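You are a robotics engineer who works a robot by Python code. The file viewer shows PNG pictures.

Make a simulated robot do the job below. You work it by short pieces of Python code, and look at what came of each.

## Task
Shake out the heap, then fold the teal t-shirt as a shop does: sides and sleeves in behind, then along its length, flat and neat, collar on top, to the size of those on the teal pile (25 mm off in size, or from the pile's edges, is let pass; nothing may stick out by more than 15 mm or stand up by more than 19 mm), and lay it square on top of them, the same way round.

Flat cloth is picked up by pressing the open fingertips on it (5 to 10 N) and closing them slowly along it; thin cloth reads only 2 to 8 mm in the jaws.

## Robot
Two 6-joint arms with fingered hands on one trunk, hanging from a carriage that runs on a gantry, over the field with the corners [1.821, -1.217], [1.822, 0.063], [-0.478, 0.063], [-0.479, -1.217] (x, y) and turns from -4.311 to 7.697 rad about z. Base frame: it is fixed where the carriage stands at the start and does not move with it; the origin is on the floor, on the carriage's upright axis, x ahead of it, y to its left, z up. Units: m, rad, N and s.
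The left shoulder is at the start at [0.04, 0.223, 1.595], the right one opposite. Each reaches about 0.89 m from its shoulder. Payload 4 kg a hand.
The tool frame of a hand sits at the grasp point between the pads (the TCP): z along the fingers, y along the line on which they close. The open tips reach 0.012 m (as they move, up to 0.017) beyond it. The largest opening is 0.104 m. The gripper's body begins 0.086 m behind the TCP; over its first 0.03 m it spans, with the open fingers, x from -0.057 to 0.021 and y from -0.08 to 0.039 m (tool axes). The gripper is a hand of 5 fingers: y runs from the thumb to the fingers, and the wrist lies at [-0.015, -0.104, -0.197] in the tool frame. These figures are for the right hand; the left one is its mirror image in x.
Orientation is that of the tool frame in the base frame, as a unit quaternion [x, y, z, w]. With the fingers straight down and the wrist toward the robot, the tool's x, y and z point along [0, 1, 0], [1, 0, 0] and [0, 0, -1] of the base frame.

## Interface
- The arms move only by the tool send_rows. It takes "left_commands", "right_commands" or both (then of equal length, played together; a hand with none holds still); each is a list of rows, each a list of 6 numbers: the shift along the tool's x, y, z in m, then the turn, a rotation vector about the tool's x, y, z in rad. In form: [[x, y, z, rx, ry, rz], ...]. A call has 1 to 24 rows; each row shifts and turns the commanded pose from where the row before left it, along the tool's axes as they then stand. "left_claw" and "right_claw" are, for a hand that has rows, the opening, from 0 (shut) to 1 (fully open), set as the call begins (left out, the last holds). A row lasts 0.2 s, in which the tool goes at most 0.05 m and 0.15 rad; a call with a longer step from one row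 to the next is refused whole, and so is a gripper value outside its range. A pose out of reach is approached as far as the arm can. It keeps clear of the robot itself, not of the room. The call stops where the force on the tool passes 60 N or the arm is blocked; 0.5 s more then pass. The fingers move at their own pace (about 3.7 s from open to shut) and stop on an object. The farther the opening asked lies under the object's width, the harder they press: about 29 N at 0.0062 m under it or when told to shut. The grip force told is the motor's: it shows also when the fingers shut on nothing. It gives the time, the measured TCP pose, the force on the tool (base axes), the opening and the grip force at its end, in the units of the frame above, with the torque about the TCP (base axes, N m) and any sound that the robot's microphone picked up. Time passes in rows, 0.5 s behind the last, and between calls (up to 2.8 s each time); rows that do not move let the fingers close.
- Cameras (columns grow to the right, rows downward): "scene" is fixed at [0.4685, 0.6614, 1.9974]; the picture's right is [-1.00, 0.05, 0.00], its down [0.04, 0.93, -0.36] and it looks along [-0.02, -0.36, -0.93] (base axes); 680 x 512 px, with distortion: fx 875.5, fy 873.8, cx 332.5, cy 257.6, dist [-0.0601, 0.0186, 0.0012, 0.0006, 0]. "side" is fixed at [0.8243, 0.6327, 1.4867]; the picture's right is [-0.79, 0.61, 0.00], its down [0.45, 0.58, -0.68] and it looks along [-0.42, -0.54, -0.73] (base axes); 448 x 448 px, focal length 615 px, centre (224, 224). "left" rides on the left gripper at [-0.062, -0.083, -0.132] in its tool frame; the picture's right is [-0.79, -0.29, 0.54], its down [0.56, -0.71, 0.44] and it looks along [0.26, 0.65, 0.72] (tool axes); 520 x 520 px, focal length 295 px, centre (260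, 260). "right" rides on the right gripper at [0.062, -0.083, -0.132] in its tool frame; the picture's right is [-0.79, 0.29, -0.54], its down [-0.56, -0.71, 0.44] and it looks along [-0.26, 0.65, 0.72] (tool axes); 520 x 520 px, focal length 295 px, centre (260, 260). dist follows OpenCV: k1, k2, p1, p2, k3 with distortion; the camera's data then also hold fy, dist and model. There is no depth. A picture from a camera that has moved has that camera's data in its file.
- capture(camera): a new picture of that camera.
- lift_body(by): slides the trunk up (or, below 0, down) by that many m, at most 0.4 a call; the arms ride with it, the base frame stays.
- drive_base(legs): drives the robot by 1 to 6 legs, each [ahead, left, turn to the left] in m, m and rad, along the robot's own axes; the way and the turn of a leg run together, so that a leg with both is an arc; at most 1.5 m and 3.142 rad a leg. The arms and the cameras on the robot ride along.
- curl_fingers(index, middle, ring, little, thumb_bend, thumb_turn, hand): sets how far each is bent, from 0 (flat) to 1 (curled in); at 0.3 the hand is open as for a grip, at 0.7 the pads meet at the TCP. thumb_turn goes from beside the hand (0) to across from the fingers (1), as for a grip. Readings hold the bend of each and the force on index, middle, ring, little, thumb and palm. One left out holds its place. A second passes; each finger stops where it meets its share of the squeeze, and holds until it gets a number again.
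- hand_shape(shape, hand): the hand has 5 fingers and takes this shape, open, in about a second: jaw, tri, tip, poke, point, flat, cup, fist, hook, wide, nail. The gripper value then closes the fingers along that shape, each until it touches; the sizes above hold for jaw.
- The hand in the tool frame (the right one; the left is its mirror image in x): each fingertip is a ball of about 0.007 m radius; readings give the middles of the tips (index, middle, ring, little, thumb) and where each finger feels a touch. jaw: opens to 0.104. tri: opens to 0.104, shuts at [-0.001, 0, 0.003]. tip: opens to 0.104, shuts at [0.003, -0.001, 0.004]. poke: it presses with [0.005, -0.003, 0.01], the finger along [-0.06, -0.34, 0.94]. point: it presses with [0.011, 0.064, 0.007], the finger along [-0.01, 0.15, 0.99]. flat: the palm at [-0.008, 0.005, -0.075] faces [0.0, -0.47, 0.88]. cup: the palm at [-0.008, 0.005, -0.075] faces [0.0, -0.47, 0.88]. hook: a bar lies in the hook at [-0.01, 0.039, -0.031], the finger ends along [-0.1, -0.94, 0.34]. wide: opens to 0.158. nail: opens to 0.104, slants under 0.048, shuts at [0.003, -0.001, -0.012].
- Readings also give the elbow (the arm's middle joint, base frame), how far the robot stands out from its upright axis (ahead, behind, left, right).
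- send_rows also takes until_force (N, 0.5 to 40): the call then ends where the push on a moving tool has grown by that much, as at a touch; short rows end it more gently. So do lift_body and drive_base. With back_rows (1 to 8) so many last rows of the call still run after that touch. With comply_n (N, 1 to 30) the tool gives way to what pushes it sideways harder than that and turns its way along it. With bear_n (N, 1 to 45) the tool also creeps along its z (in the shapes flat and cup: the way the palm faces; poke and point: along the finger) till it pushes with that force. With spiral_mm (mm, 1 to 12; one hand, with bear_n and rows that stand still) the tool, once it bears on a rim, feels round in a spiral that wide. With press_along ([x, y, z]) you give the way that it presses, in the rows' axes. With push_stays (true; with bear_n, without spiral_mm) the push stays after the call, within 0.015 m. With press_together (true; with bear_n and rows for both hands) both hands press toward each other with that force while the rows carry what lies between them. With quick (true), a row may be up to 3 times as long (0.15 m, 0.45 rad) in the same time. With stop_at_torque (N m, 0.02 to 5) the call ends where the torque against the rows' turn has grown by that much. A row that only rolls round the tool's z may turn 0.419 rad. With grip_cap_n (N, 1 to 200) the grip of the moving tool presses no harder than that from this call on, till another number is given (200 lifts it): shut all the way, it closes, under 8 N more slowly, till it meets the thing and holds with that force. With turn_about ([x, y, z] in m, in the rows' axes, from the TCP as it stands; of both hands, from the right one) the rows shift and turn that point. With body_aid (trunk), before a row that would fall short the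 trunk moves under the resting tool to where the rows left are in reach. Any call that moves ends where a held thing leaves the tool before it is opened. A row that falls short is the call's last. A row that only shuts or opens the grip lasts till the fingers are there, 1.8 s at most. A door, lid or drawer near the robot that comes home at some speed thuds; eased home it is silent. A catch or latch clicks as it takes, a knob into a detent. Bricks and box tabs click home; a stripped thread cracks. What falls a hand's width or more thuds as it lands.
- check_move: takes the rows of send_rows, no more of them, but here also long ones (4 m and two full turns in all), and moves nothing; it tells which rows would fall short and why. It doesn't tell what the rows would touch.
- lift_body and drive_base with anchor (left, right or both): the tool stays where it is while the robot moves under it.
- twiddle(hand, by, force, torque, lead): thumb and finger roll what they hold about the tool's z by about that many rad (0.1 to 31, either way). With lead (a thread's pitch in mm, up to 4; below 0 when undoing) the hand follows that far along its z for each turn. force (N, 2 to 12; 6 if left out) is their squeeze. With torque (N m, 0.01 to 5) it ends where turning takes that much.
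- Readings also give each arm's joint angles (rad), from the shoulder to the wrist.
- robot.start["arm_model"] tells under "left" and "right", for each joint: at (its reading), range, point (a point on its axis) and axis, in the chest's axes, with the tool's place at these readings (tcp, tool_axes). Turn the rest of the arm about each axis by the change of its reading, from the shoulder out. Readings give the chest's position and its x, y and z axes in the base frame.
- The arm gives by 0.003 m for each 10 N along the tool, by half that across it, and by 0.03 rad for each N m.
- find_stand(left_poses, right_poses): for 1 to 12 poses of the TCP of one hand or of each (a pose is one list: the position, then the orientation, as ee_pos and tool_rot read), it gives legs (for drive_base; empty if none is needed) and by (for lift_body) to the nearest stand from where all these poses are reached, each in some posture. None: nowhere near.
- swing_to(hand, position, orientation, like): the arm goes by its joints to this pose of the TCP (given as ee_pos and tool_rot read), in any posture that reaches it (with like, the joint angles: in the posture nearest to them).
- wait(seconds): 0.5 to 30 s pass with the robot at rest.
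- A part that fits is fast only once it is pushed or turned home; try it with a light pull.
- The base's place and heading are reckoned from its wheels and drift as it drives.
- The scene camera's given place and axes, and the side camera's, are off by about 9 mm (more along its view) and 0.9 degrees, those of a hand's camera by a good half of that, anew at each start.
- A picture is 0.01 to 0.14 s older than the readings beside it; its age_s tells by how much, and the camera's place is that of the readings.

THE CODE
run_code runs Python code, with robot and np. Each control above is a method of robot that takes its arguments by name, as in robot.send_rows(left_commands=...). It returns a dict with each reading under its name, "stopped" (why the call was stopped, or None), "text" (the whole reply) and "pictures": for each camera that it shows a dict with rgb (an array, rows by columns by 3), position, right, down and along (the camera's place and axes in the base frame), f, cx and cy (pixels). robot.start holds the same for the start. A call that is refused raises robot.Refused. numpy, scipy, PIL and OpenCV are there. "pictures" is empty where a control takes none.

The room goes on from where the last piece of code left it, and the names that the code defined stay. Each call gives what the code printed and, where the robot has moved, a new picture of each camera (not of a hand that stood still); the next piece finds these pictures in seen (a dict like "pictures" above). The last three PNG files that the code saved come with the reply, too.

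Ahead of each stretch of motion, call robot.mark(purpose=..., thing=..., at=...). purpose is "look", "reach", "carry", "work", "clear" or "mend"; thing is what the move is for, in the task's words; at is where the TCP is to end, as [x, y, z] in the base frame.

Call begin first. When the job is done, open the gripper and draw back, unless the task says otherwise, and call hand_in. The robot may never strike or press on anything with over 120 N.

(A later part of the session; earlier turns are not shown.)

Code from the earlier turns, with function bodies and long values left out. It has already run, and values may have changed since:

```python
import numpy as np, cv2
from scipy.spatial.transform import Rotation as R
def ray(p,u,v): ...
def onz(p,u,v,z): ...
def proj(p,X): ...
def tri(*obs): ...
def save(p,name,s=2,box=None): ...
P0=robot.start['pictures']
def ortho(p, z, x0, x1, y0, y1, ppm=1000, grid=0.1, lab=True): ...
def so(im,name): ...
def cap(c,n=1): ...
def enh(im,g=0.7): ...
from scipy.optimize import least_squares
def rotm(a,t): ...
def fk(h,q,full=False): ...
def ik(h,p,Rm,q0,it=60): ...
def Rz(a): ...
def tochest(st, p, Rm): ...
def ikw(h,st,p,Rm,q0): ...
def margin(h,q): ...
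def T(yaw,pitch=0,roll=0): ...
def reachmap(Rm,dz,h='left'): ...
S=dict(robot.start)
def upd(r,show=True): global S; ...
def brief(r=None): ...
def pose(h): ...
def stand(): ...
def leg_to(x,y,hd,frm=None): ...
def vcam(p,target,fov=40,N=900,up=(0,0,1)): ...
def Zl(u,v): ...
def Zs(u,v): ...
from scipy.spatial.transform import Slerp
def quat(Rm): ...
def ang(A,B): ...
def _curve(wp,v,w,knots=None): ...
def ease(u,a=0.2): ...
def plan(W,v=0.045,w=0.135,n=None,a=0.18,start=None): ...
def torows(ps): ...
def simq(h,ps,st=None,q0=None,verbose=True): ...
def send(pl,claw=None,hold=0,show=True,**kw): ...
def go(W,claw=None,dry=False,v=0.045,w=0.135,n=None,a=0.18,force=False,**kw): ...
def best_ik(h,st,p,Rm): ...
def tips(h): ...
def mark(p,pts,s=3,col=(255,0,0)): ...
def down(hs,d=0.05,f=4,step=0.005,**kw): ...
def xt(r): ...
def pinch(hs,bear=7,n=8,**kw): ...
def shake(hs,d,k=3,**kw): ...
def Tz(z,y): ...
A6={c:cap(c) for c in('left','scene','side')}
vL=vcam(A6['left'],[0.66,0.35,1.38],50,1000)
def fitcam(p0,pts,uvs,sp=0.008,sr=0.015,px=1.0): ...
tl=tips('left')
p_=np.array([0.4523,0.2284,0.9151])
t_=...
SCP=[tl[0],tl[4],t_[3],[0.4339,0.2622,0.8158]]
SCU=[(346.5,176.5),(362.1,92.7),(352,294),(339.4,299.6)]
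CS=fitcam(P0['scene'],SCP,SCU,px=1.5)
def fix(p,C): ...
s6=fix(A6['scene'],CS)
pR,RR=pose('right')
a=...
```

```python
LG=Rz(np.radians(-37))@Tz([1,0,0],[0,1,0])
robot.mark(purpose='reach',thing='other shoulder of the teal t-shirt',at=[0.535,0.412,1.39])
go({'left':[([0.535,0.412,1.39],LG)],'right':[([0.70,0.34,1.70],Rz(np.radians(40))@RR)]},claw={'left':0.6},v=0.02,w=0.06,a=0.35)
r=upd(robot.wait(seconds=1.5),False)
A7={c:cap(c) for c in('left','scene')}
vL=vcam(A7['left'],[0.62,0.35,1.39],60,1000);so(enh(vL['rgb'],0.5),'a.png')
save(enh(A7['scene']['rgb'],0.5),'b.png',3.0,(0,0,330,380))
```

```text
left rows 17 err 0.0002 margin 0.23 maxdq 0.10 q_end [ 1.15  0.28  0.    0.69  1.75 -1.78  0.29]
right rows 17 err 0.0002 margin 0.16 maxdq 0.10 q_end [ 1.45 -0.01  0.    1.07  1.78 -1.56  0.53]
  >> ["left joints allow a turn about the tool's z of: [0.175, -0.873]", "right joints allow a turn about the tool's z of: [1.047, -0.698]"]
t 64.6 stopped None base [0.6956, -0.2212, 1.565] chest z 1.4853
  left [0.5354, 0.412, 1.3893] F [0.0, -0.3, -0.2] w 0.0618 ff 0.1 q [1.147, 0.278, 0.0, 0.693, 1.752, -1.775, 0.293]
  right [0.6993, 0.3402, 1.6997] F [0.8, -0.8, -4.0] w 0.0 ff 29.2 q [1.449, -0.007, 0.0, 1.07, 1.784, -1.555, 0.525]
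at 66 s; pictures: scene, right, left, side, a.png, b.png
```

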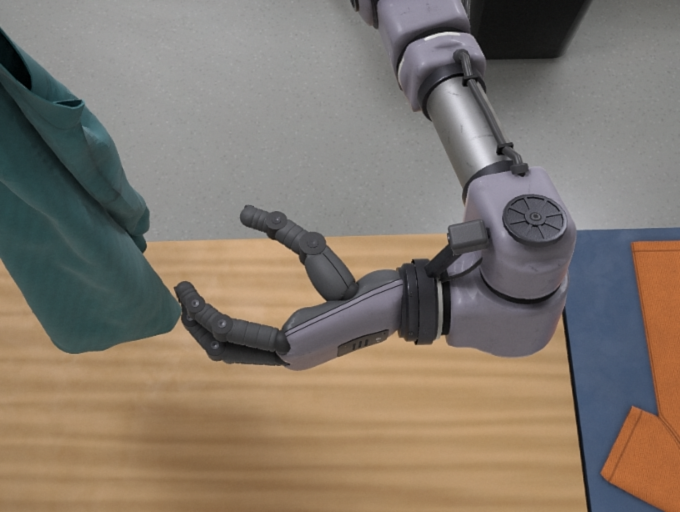

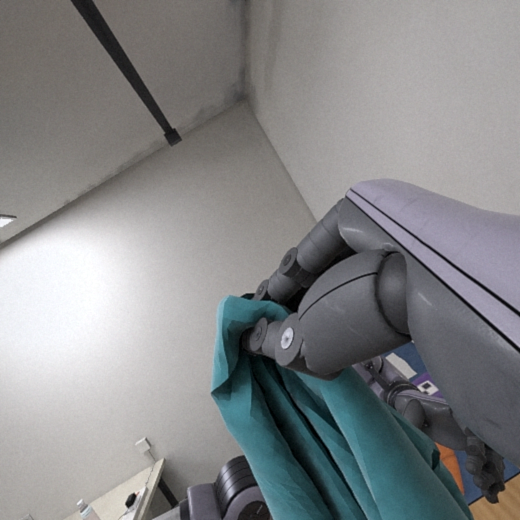

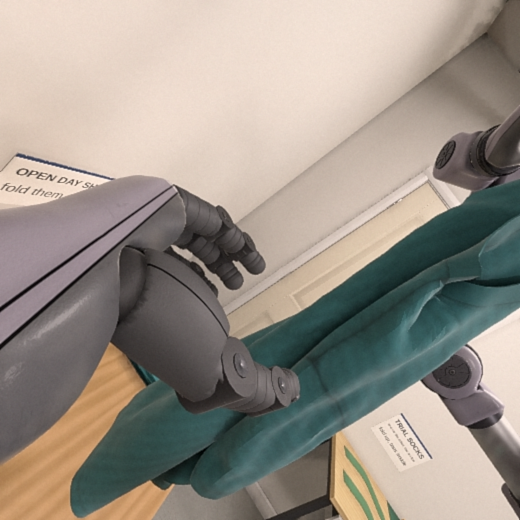

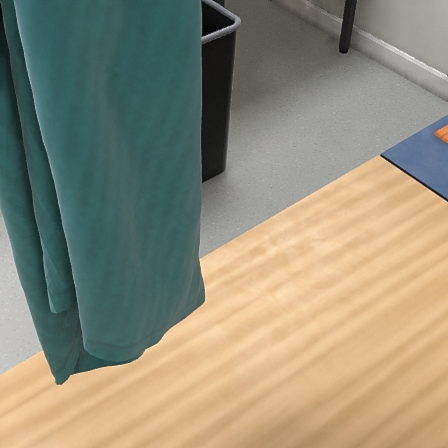

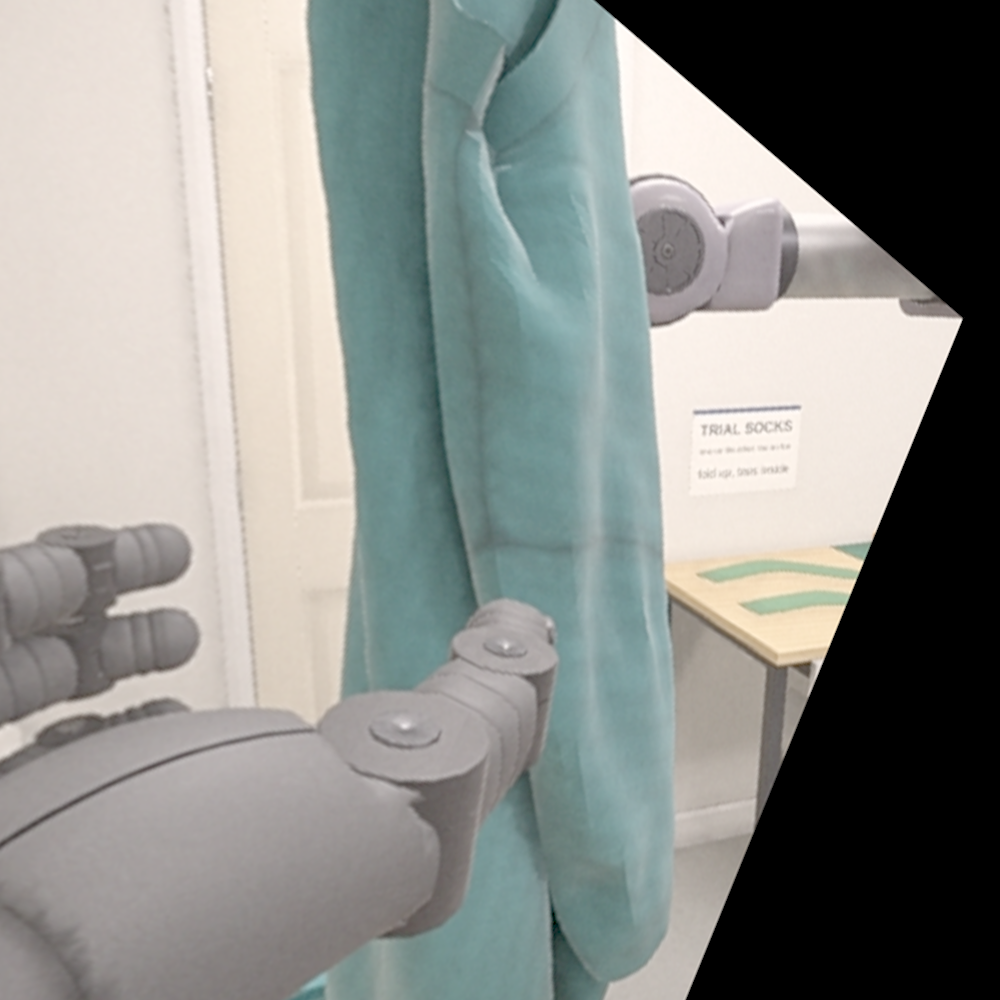

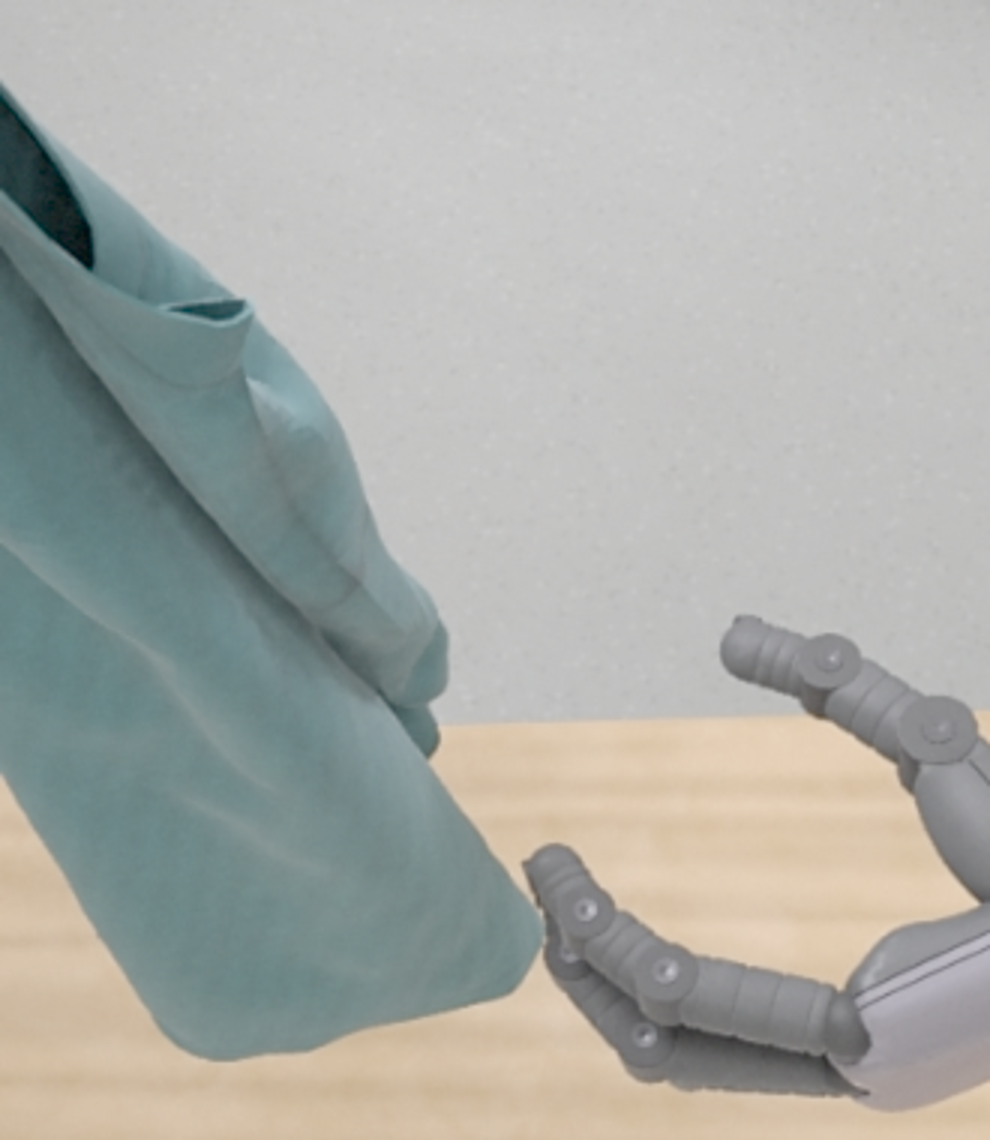

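```python
s7=fix(A7['scene'],CS)
print('junction',tri((vL,487,540),(s7,119.5,195.3)))
print('neck',tri((vL,505,45),(s7,82.5,101)))
print('collar seam',tri((vL,474,122),(s7,80,124)))
print('front ridge',tri((vL,585,545),(s7,127,182)))
print(proj(s7,tips('left')))
A7b={c:cap(c) for c in('left','scene')}
print(np.abs(A7b['scene']['rgb'].astype(int)-A7['scene']['rgb']).mean())
so(np.hstack([enh(A7['scene']['rgb'][:380,:250]),enh(A7b['scene']['rgb'][:380,:250])]),'a.png')
```

```text
junction (array([0.619 , 0.3532, 1.3786]), [0.0013, 0.0013])
neck (array([0.6141, 0.3491, 1.5138]), [0.0014, 0.0014])
collar seam (array([0.6199, 0.3559, 1.4958]), [0.0016, 0.0016])
front ridge (array([0.6137, 0.331 , 1.3736]), [0.0062, 0.0062])
[[185.0338 291.5872]
 [189.7924 298.0102]
 [197.5582 309.6965]
 [212.8701 320.501 ]
 [250.1962 216.3993]]
0.9687882965686274
at 66 s; pictures: a.png
```

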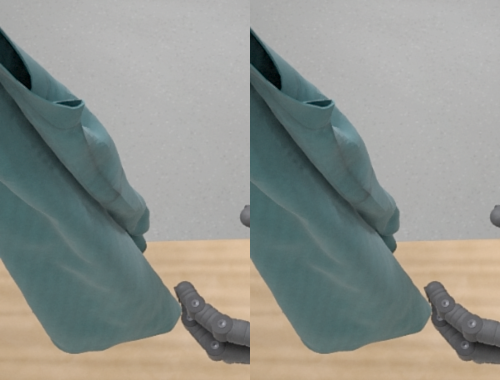

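```python
for uv in [(325,635),(200,720),(100,600),(390,560)]: print(onz(s7,uv[0]/3,uv[1]/3,1.379))
robot.mark(purpose='reach',thing='other shoulder of the teal t-shirt',at=[0.629,0.345,1.392])
go({'left':[([0.59,0.374,1.392],LG),([0.629,0.345,1.392],LG)]},claw={'left':0.52},v=0.02)
A8={c:cap(c) for c in('left','scene')}
vL=vcam(A8['left'],[0.62,0.35,1.39],60,1000);so(enh(vL['rgb'],0.5),'a.png')
save(enh(A8['scene']['rgb'],0.5),'b.png',3.0,(0,0,330,380))
```

```text
[0.627  0.3658 1.379 ]
[0.6583 0.3887 1.379 ]
[0.6874 0.3532 1.379 ]
[0.6109 0.3446 1.379 ]
left rows 7 err 0.0002 margin 0.23 maxdq 0.17 q_end [ 0.78  0.17  0.    1.43  1.74 -1.59  0.64]
  >> ["left joints allow a turn about the tool's z of: [1.222, -0.698]"]
t 68.2 stopped None base [0.6956, -0.2212, 1.565] chest z 1.4853
  left [0.6289, 0.3444, 1.3913] F [0.3, -0.2, -0.3] w 0.0536 ff 0.1 q [0.78, 0.169, 0.0, 1.431, 1.735, -1.592, 0.648]
  right [0.6993, 0.3403, 1.6996] F [0.9, -0.7, -3.8] w 0.0 ff 29.2 q [1.449, -0.007, 0.0, 1.072, 1.784, -1.555, 0.525]
at 69 s; pictures: scene, left, side, a.png, b.png
```

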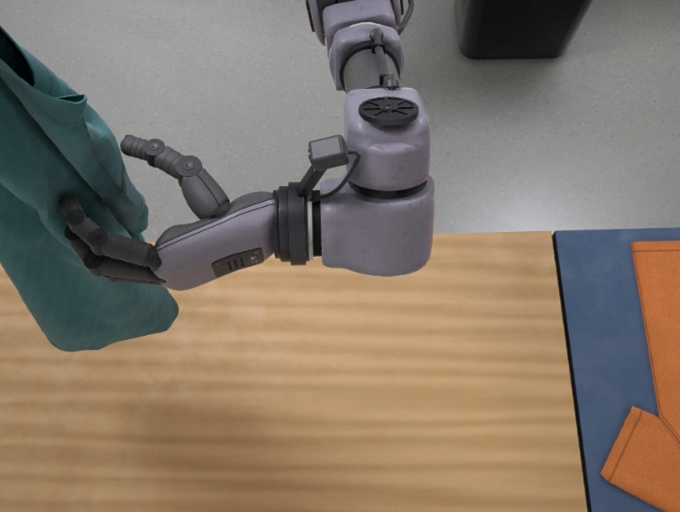

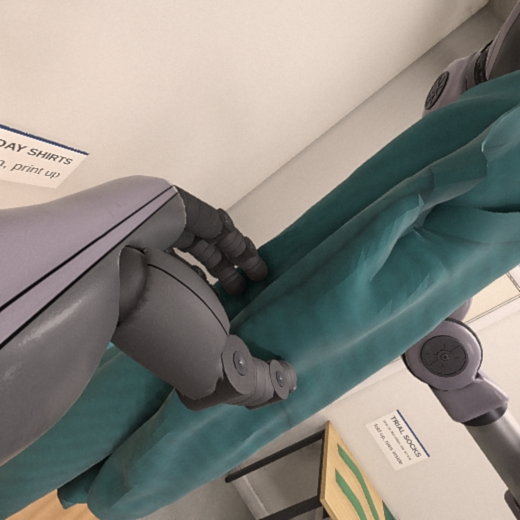

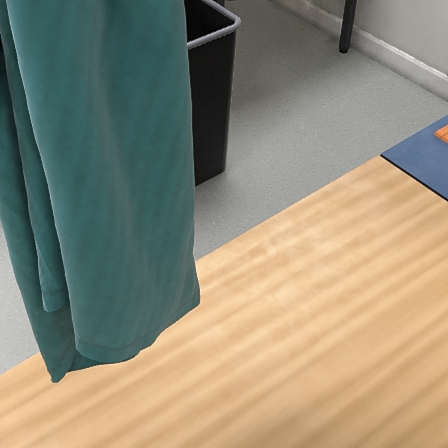

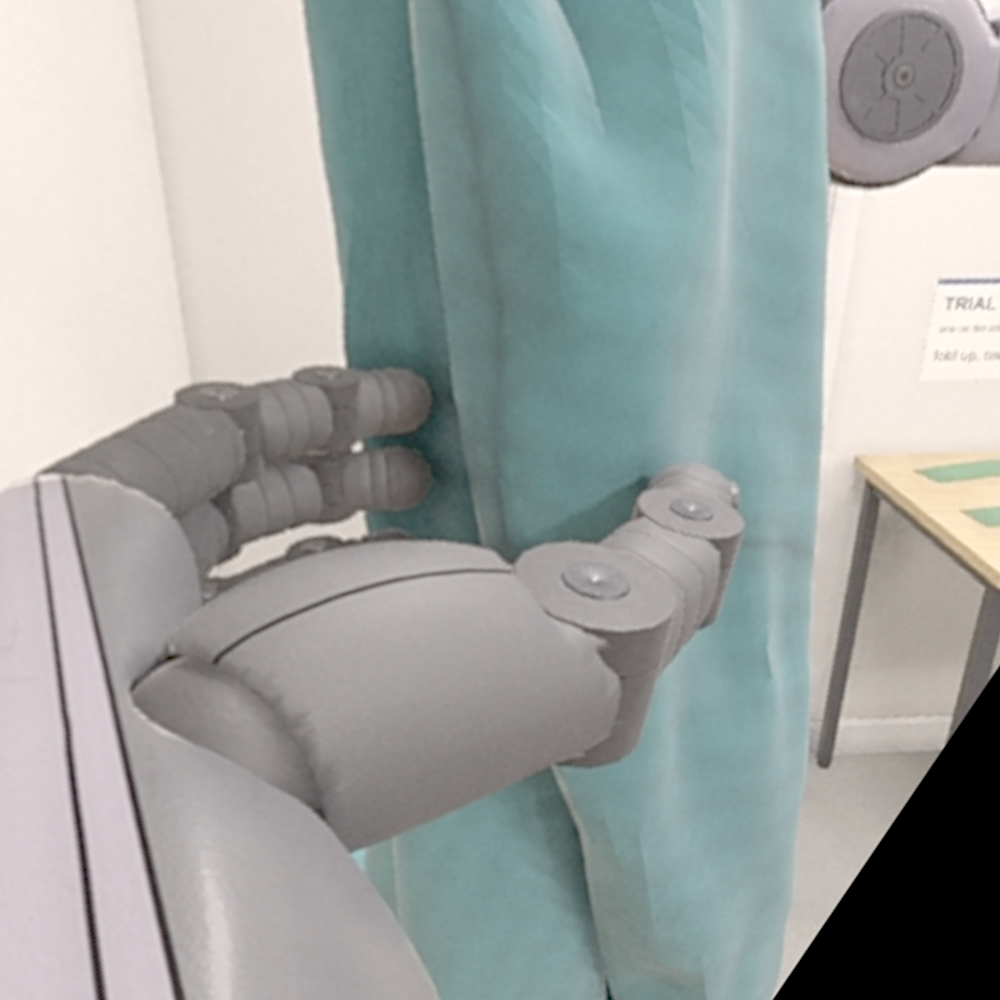

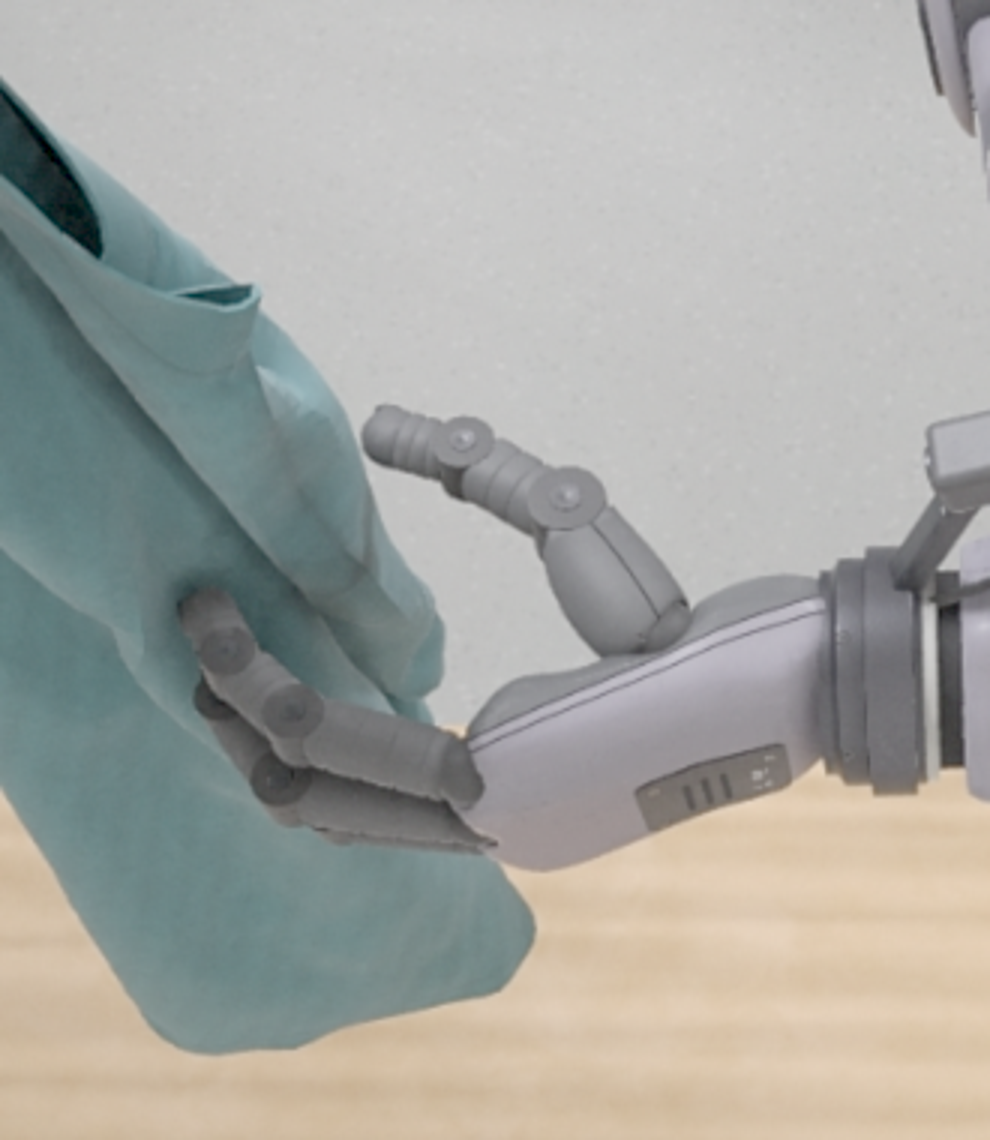

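```python
r=upd(robot.send_rows(left_commands=[[0.]*6]*10,left_claw=0.0));xt(r)
A9={c:cap(c) for c in('left','scene')}
vL=vcam(A9['left'],[0.62,0.35,1.39],60,1000);so(enh(vL['rgb'],0.5),'a.png')
save(enh(A9['scene']['rgb'],0.5),'b.png',3.0,(0,0,330,380))
```

```text
t 73.4 stopped None base [0.6956, -0.2212, 1.565] chest z 1.4853
  left [0.6287, 0.3446, 1.3915] F [0.1, -0.1, 0.1] w 0.0 ff 28.9 q [0.782, 0.169, 0.0, 1.429, 1.737, -1.593, 0.646]
  right [0.6993, 0.3404, 1.6996] F [0.9, -0.5, -3.9] w 0.0 ff 29.2 q [1.447, -0.007, 0.0, 1.072, 1.784, -1.555, 0.525]
at 74 s; pictures: scene, left, side, a.png, b.png
```

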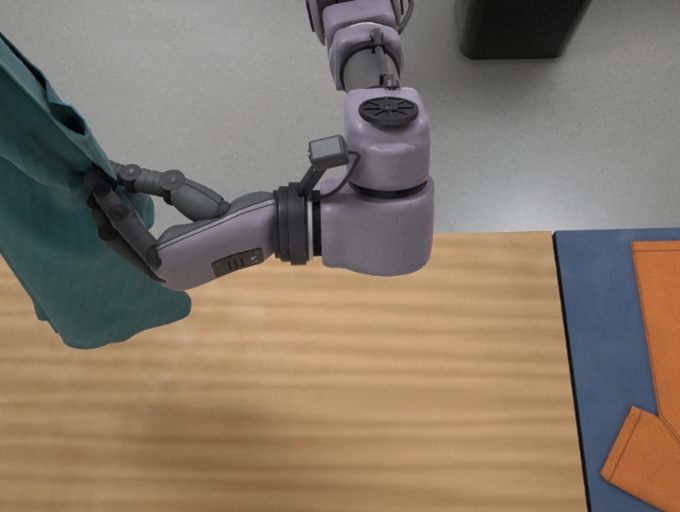

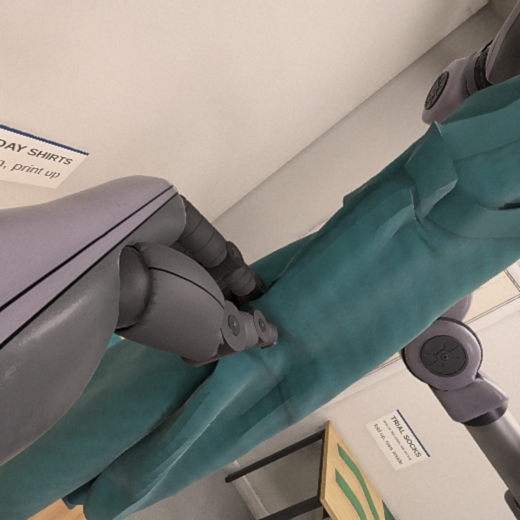

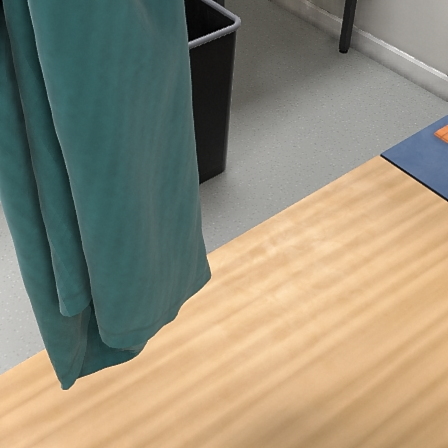

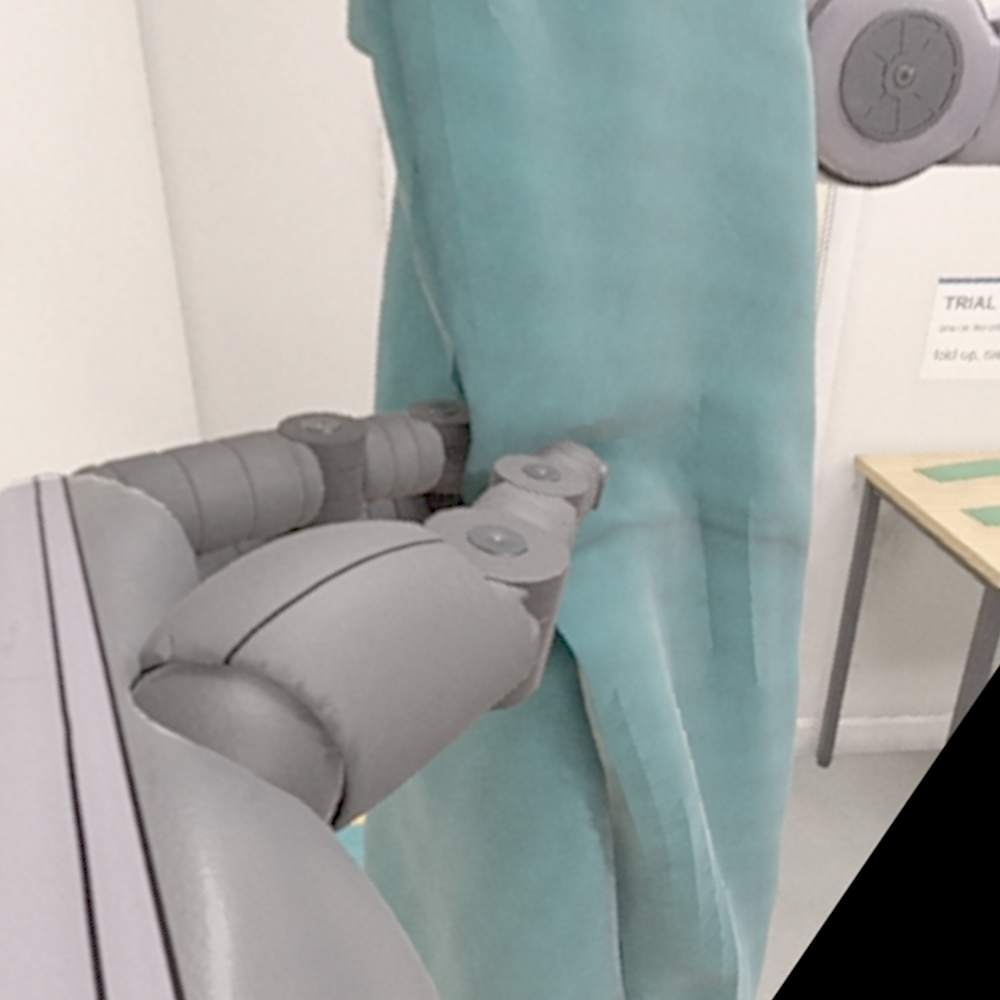

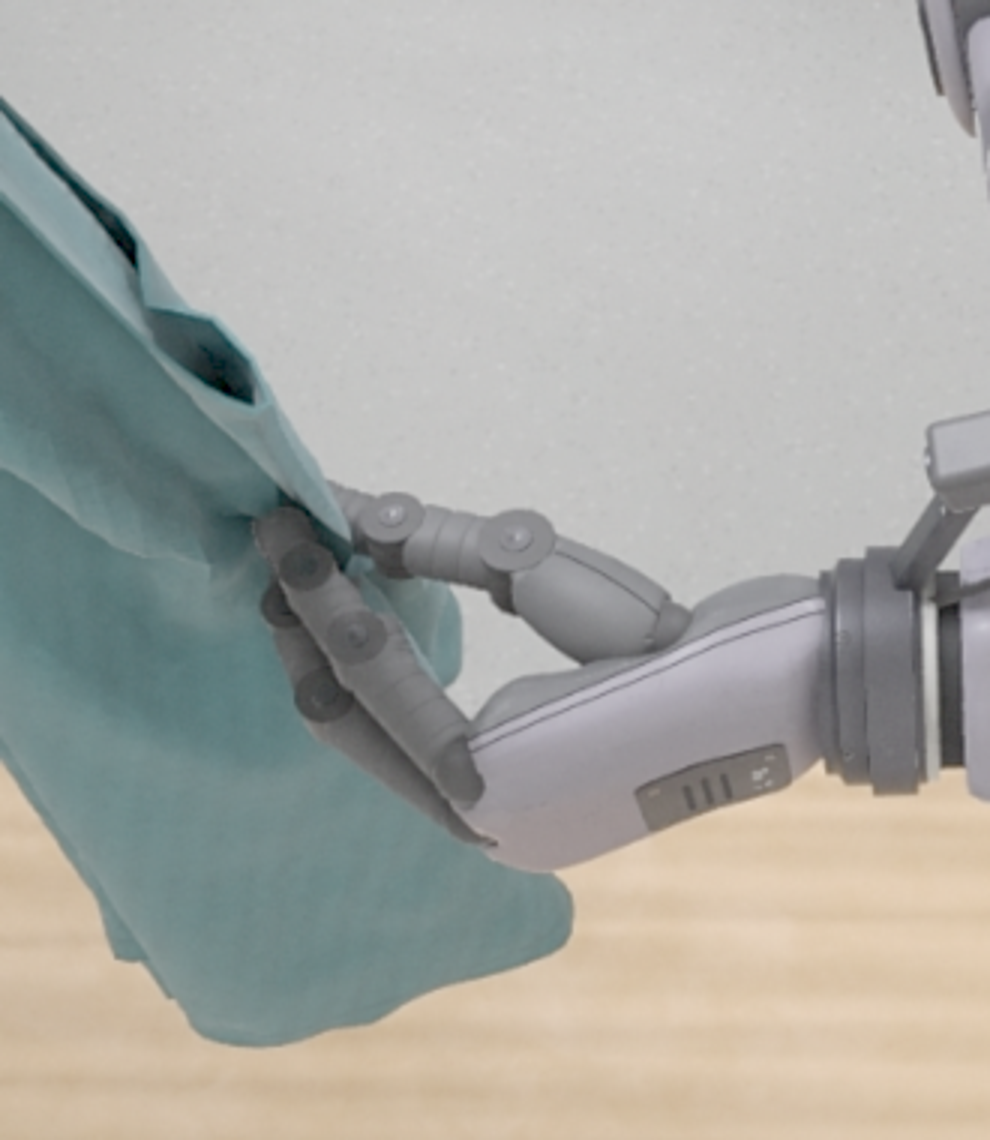

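```python
pL,RL=pose('left');pR,RR=pose('right')
def sl(A,B,t):return Slerp([0,1],R.from_matrix([A,B]))(t).as_matrix()
RLf=T(68,55);RRf=T(112,55);m0=(pL+pR)/2;m1=np.array([0.695,0.35,1.56]);a0=np.arctan2(pR[2]-pL[2],pR[0]-pL[0])
W={'left':[],'right':[]}
for t in (0.25,0.5,0.75,1):
    m=m0+(m1-m0)*t;a=a0*(1-t);d=np.array([np.cos(a),0,np.sin(a)])*0.153
    W['left'].append((m-d,sl(RL,RLf,t)));W['right'].append((m+d,sl(RR,RRf,t)))
robot.mark(purpose='work',thing='spread the t-shirt by its shoulders',at=[float(x) for x in W['left'][-1][0]])
go(W,v=0.03,w=0.11)
```

```text
left rows 20 err 0.0001 margin 0.23 maxdq 0.13 q_end [ 0.86 -0.15  0.    2.28  0.27 -1.57 -0.09]
right rows 20 err 0.0002 margin 0.19 maxdq 0.14 q_end [ 0.86 -0.22  0.    2.27  0.23 -1.57 -0.14]
  >> ["left joints allow a turn about the tool's z of: [1.571, -0.349]", "right joints allow a turn about the tool's z of: [0.349, -1.571]"]
t 78.0 stopped None base [0.6956, -0.2212, 1.565] chest z 1.4853
  left [0.5432, 0.3497, 1.5599] F [2.1, 0.9, -2.0] w 0.0 ff 29.5 q [0.86, -0.155, 0.0, 2.281, 0.264, -1.569, -0.098]
  right [0.8482, 0.3504, 1.5609] F [-0.6, -1.0, -0.2] w 0.0 ff 28.6 q [0.869, -0.209, 0.0, 2.264, 0.234, -1.574, -0.136]
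at 78 s; pictures: scene, right, left, side
```

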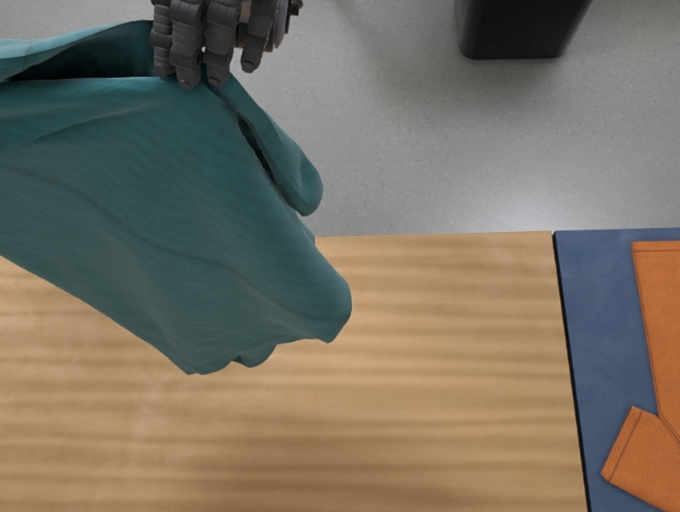

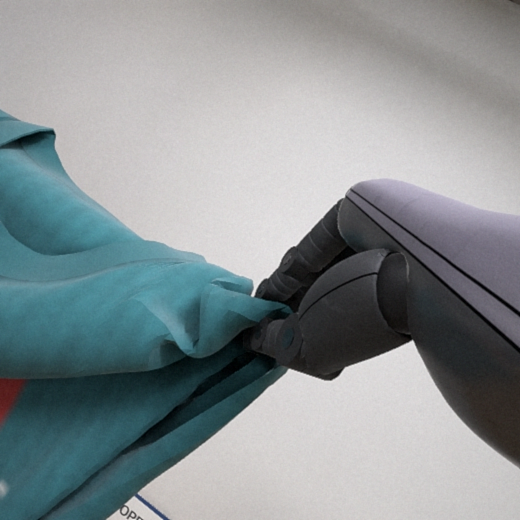

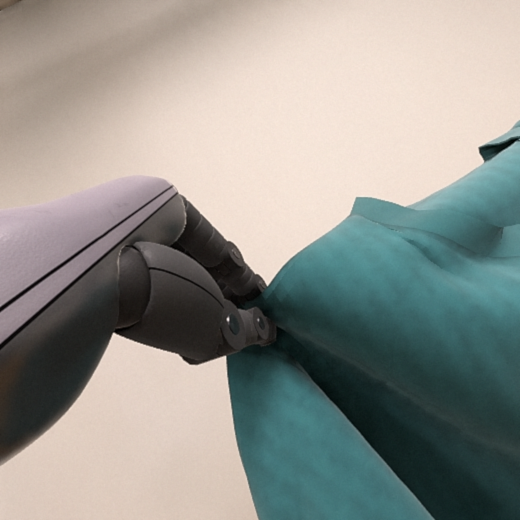

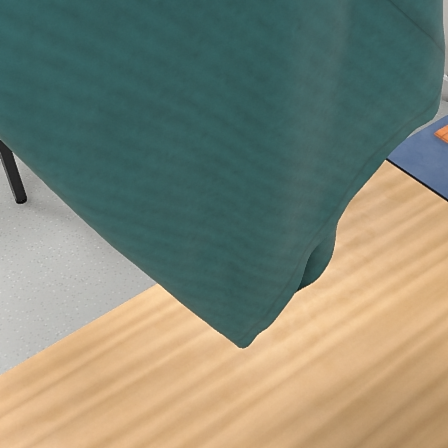

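```python
B1={c:cap(c) for c in('left','scene','right','side')}
save(enh(B1['scene']['rgb'],0.5),'a.png',2.7,(0,0,380,390))
so(enh(vcam(B1['left'],[0.68,0.36,1.5],100,1000)['rgb'],0.5),'b.png')
so(enh(vcam(B1['right'],[0.72,0.36,1.5],100,1000)['rgb'],0.5),'c.png')
print(S['left_bend'],S['right_bend'],S['left_fingertips'])
```

```text
[0.7, 0.69, 0.72, 0.72, 0.7, 1.0] [0.69, 0.69, 0.72, 0.72, 0.69, 1.0] [[-0.0062, 0.0047, 0.0046], [0.0105, 0.0043, 0.0056], [0.0264, -0.0001, 0.0001], [0.043, 0.0006, -0.0121], [0.0011, -0.0059, 0.0032]]
at 79 s; pictures: a.png, b.png, c.png
```

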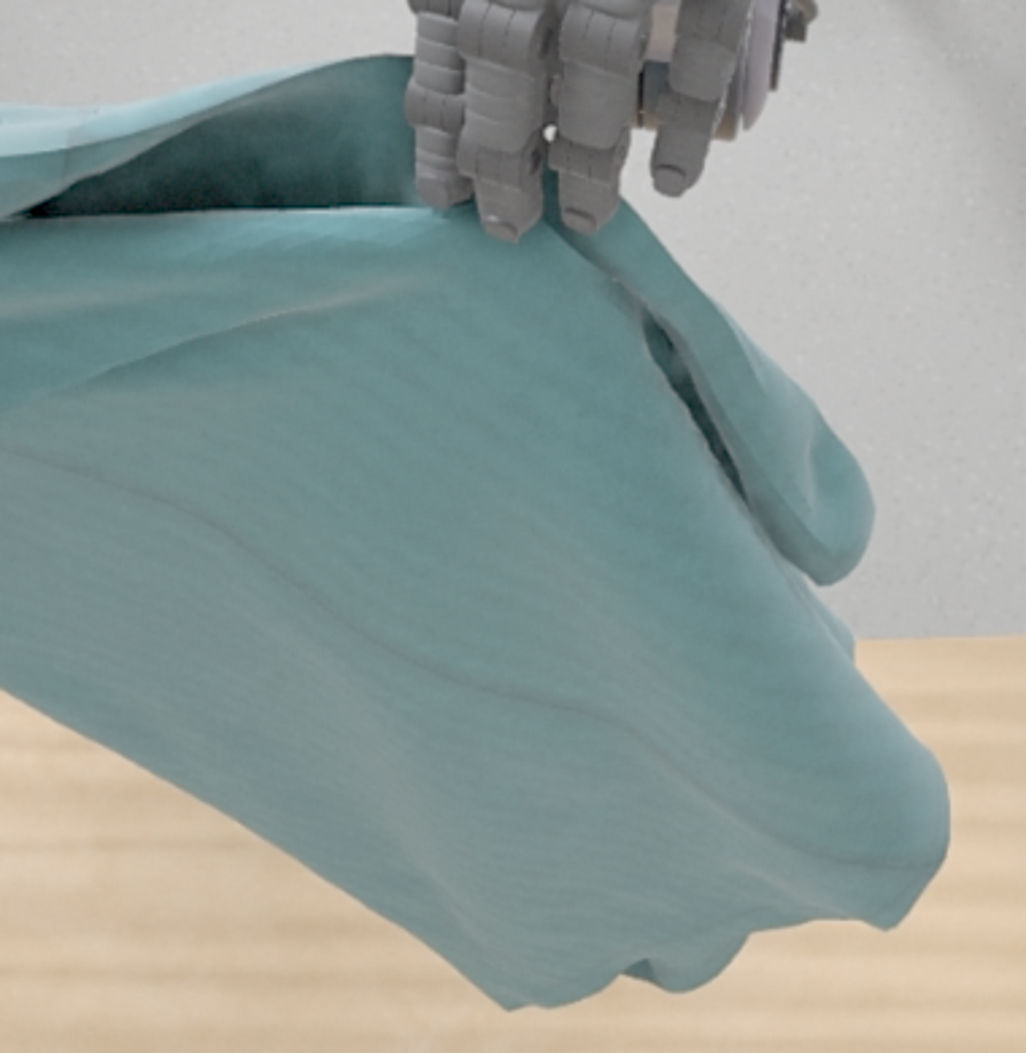

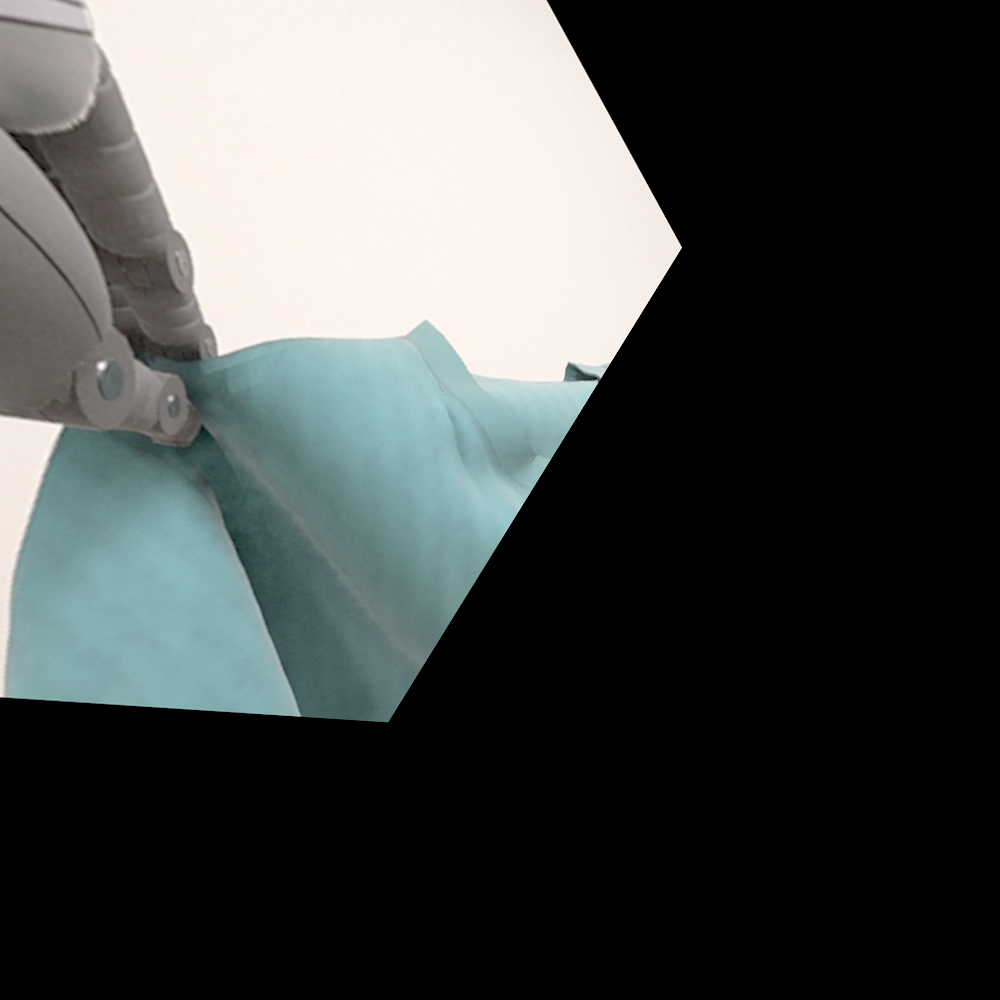

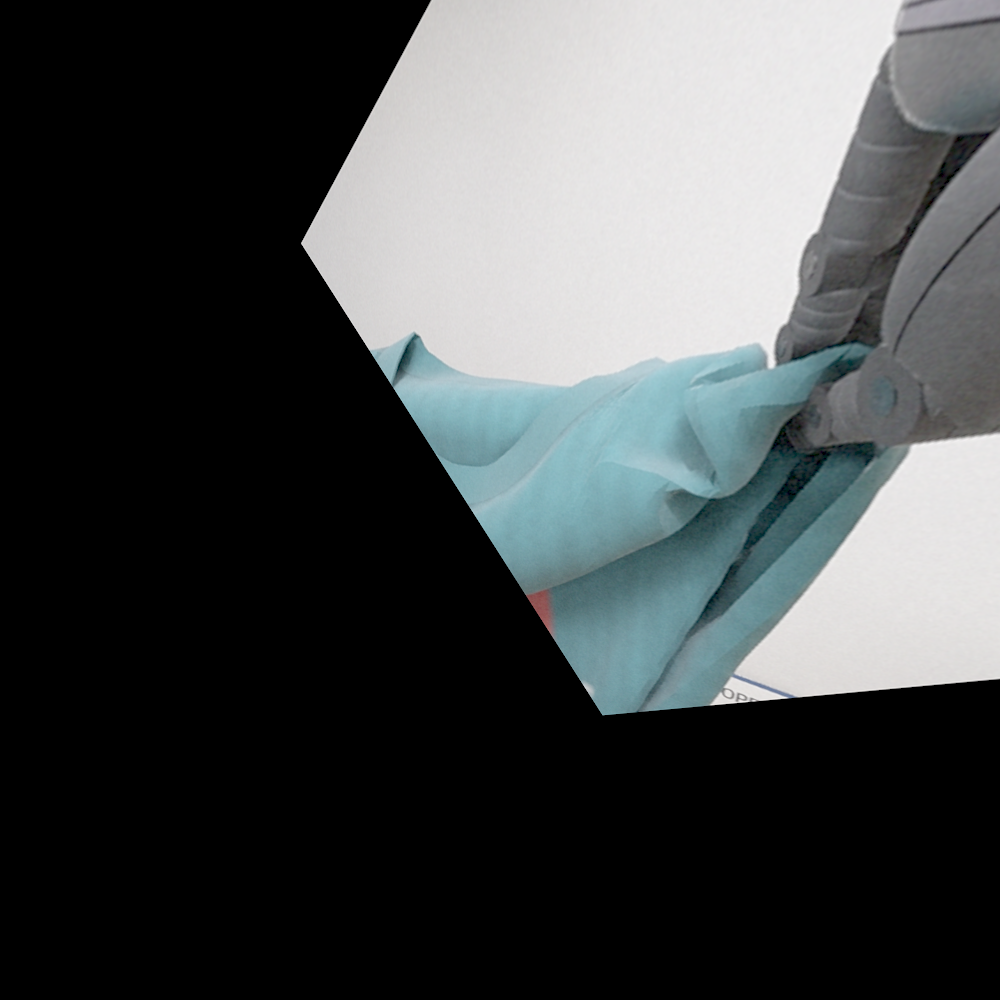

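```python
def wrows(h,d,n):
    p,Rm=pose(h);return [[float(x) for x in np.r_[Rm.T@np.array(d,float)/n,0,0,0]]]*n
robot.mark(purpose='mend',thing='free the caught fold of the t-shirt',at=[0.523,0.35,1.56])
r=upd(robot.send_rows(left_commands=wrows('left',[-0.02,0,0],6),right_commands=wrows('right',[0.02,0,0],6),until_force=6));xt(r)
```

```text
t 80.8 stopped None base [0.6956, -0.2212, 1.565] chest z 1.4853
  left [0.5247, 0.3502, 1.5595] F [7.3, 0.6, -1.5] w 0.0 ff 29.1 q [0.848, -0.04, 0.0, 2.288, 0.354, -1.543, -0.026]
  right [0.8667, 0.3501, 1.561] F [-5.5, -1.0, 0.1] w 0.0 ff 28.7 q [0.86, -0.098, 0.0, 2.274, 0.325, -1.555, -0.065]
at 81 s; pictures: scene, right, left, side
```

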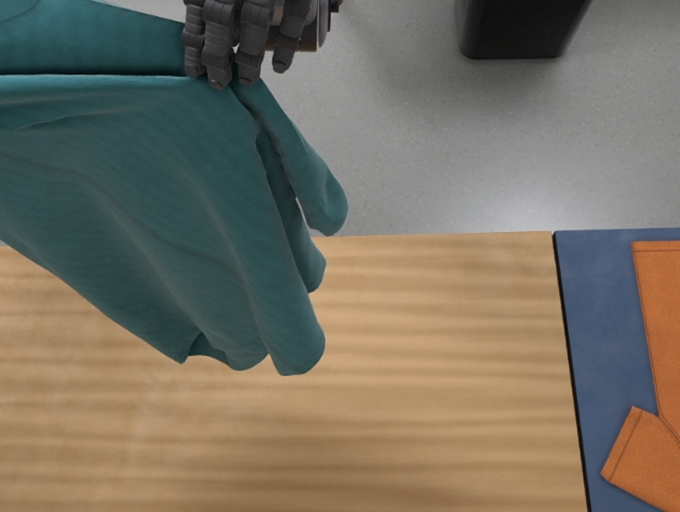

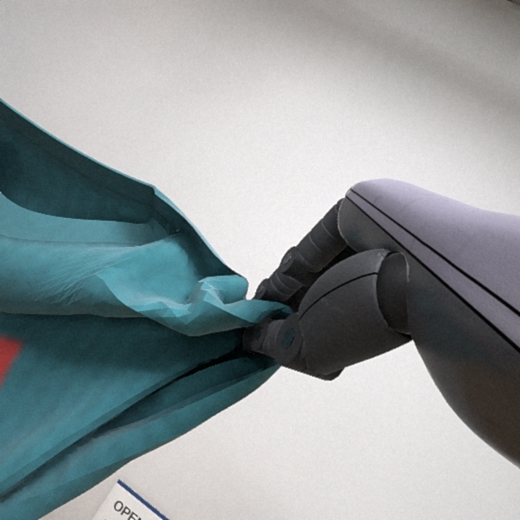

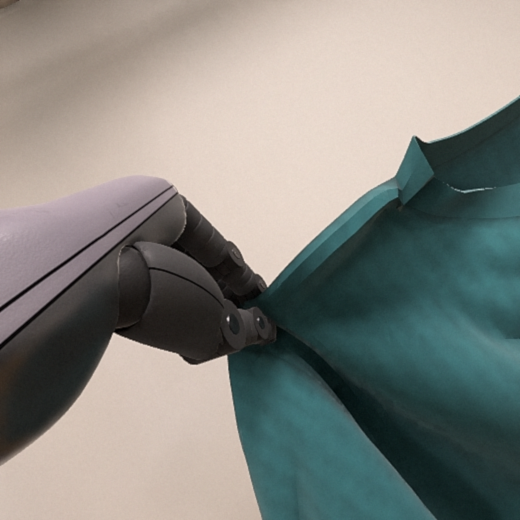

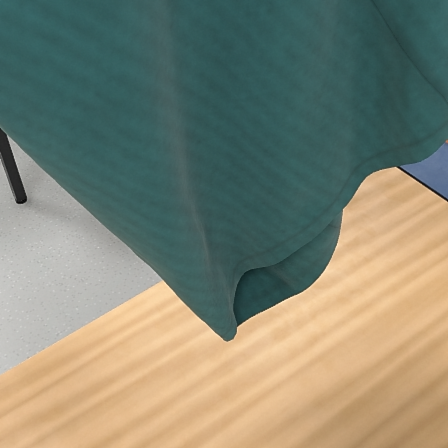

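```python
r=upd(robot.send_rows(left_commands=wrows('left',[0.009,0,0],2),right_commands=wrows('right',[-0.009,0,0],2)),False)
r=upd(robot.curl_fingers(middle=0.45,ring=0.45,little=0.45,hand='left'));xt(r);print(S['left_bend'],S['left_fingertips'])
```

```text
t 84.8 stopped None base [0.6956, -0.2212, 1.565] chest z 1.4853
  left [0.532, 0.35, 1.5597] F [1.1, 0.6, -0.7] w 0.0 ff 0.0 q [0.853, -0.091, 0.0, 2.286, 0.314, -1.555, -0.058]
  right [0.8592, 0.3503, 1.5607] F [0.7, -0.8, -0.8] w 0.0 ff 29.0 q [0.866, -0.148, 0.0, 2.271, 0.283, -1.566, -0.098]
[0.67, 0.49, 0.5, 0.46, 0.7, 1.0] [[-0.0056, 0.0063, 0.0052], [0.011, 0.034, 0.0041], [0.0298, 0.0335, 0.0011], [0.0512, 0.0377, -0.0113], [0.002, -0.0016, 0.0013]]
at 85 s; pictures: scene, right, left, side
```

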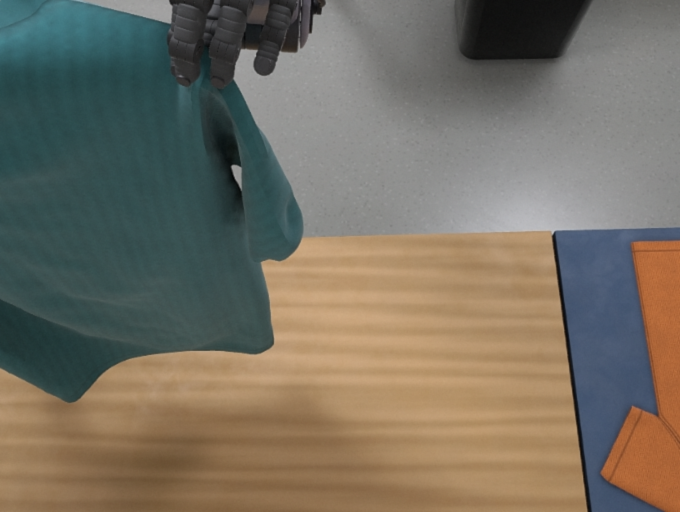

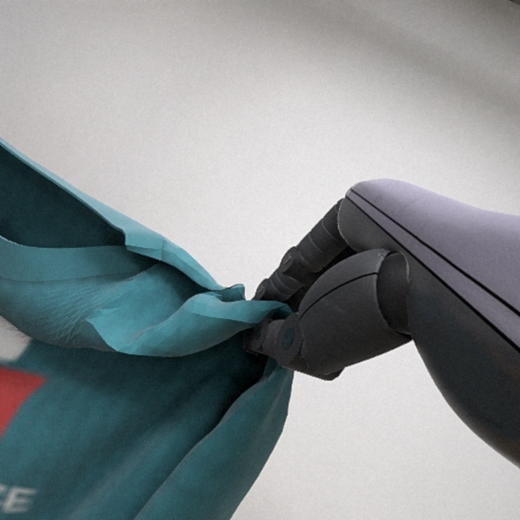

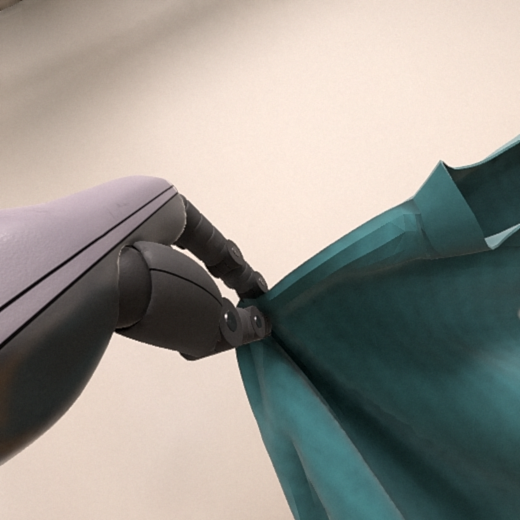

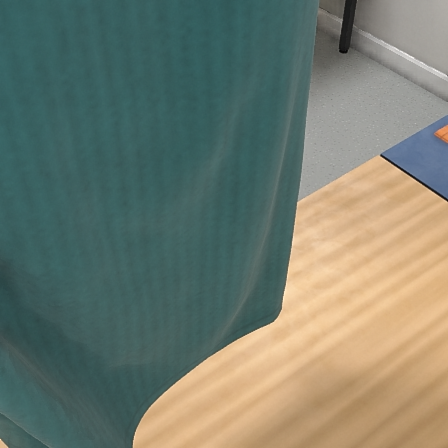

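```python
r=upd(robot.curl_fingers(middle=0.76,ring=0.72,little=0.72,hand='left'));xt(r);print(S['left_bend'],S['left_fingertips'],S['left_finger forces'])
B2={c:cap(c) for c in('left','scene','right','side')}
save(enh(B2['right']['rgb'],0.6),'a.png',3,(0,130,330,520))
```

```text
t 89.9 stopped None base [0.6956, -0.2212, 1.565] chest z 1.4853
  left [0.5321, 0.3499, 1.5597] F [1.0, 0.6, -1.1] w 0.0 ff 0.2 q [0.853, -0.091, 0.0, 2.286, 0.314, -1.555, -0.058]
  right [0.8591, 0.3503, 1.5607] F [1.0, -1.2, -0.7] w 0.0 ff 28.8 q [0.866, -0.148, 0.0, 2.271, 0.283, -1.566, -0.098]
[0.66, 0.7, 0.72, 0.71, 0.7, 1.0] [[-0.0064, 0.0079, 0.0053], [0.01, 0.0101, -0.0004], [0.0256, 0.0034, -0.0029], [0.0434, 0.0051, -0.0125], [0.002, -0.0016, 0.0013]] [0.1, 0.0, 0.1, 0.1, 0.0, 0.0]
at 92 s; pictures: scene, side, a.png
```

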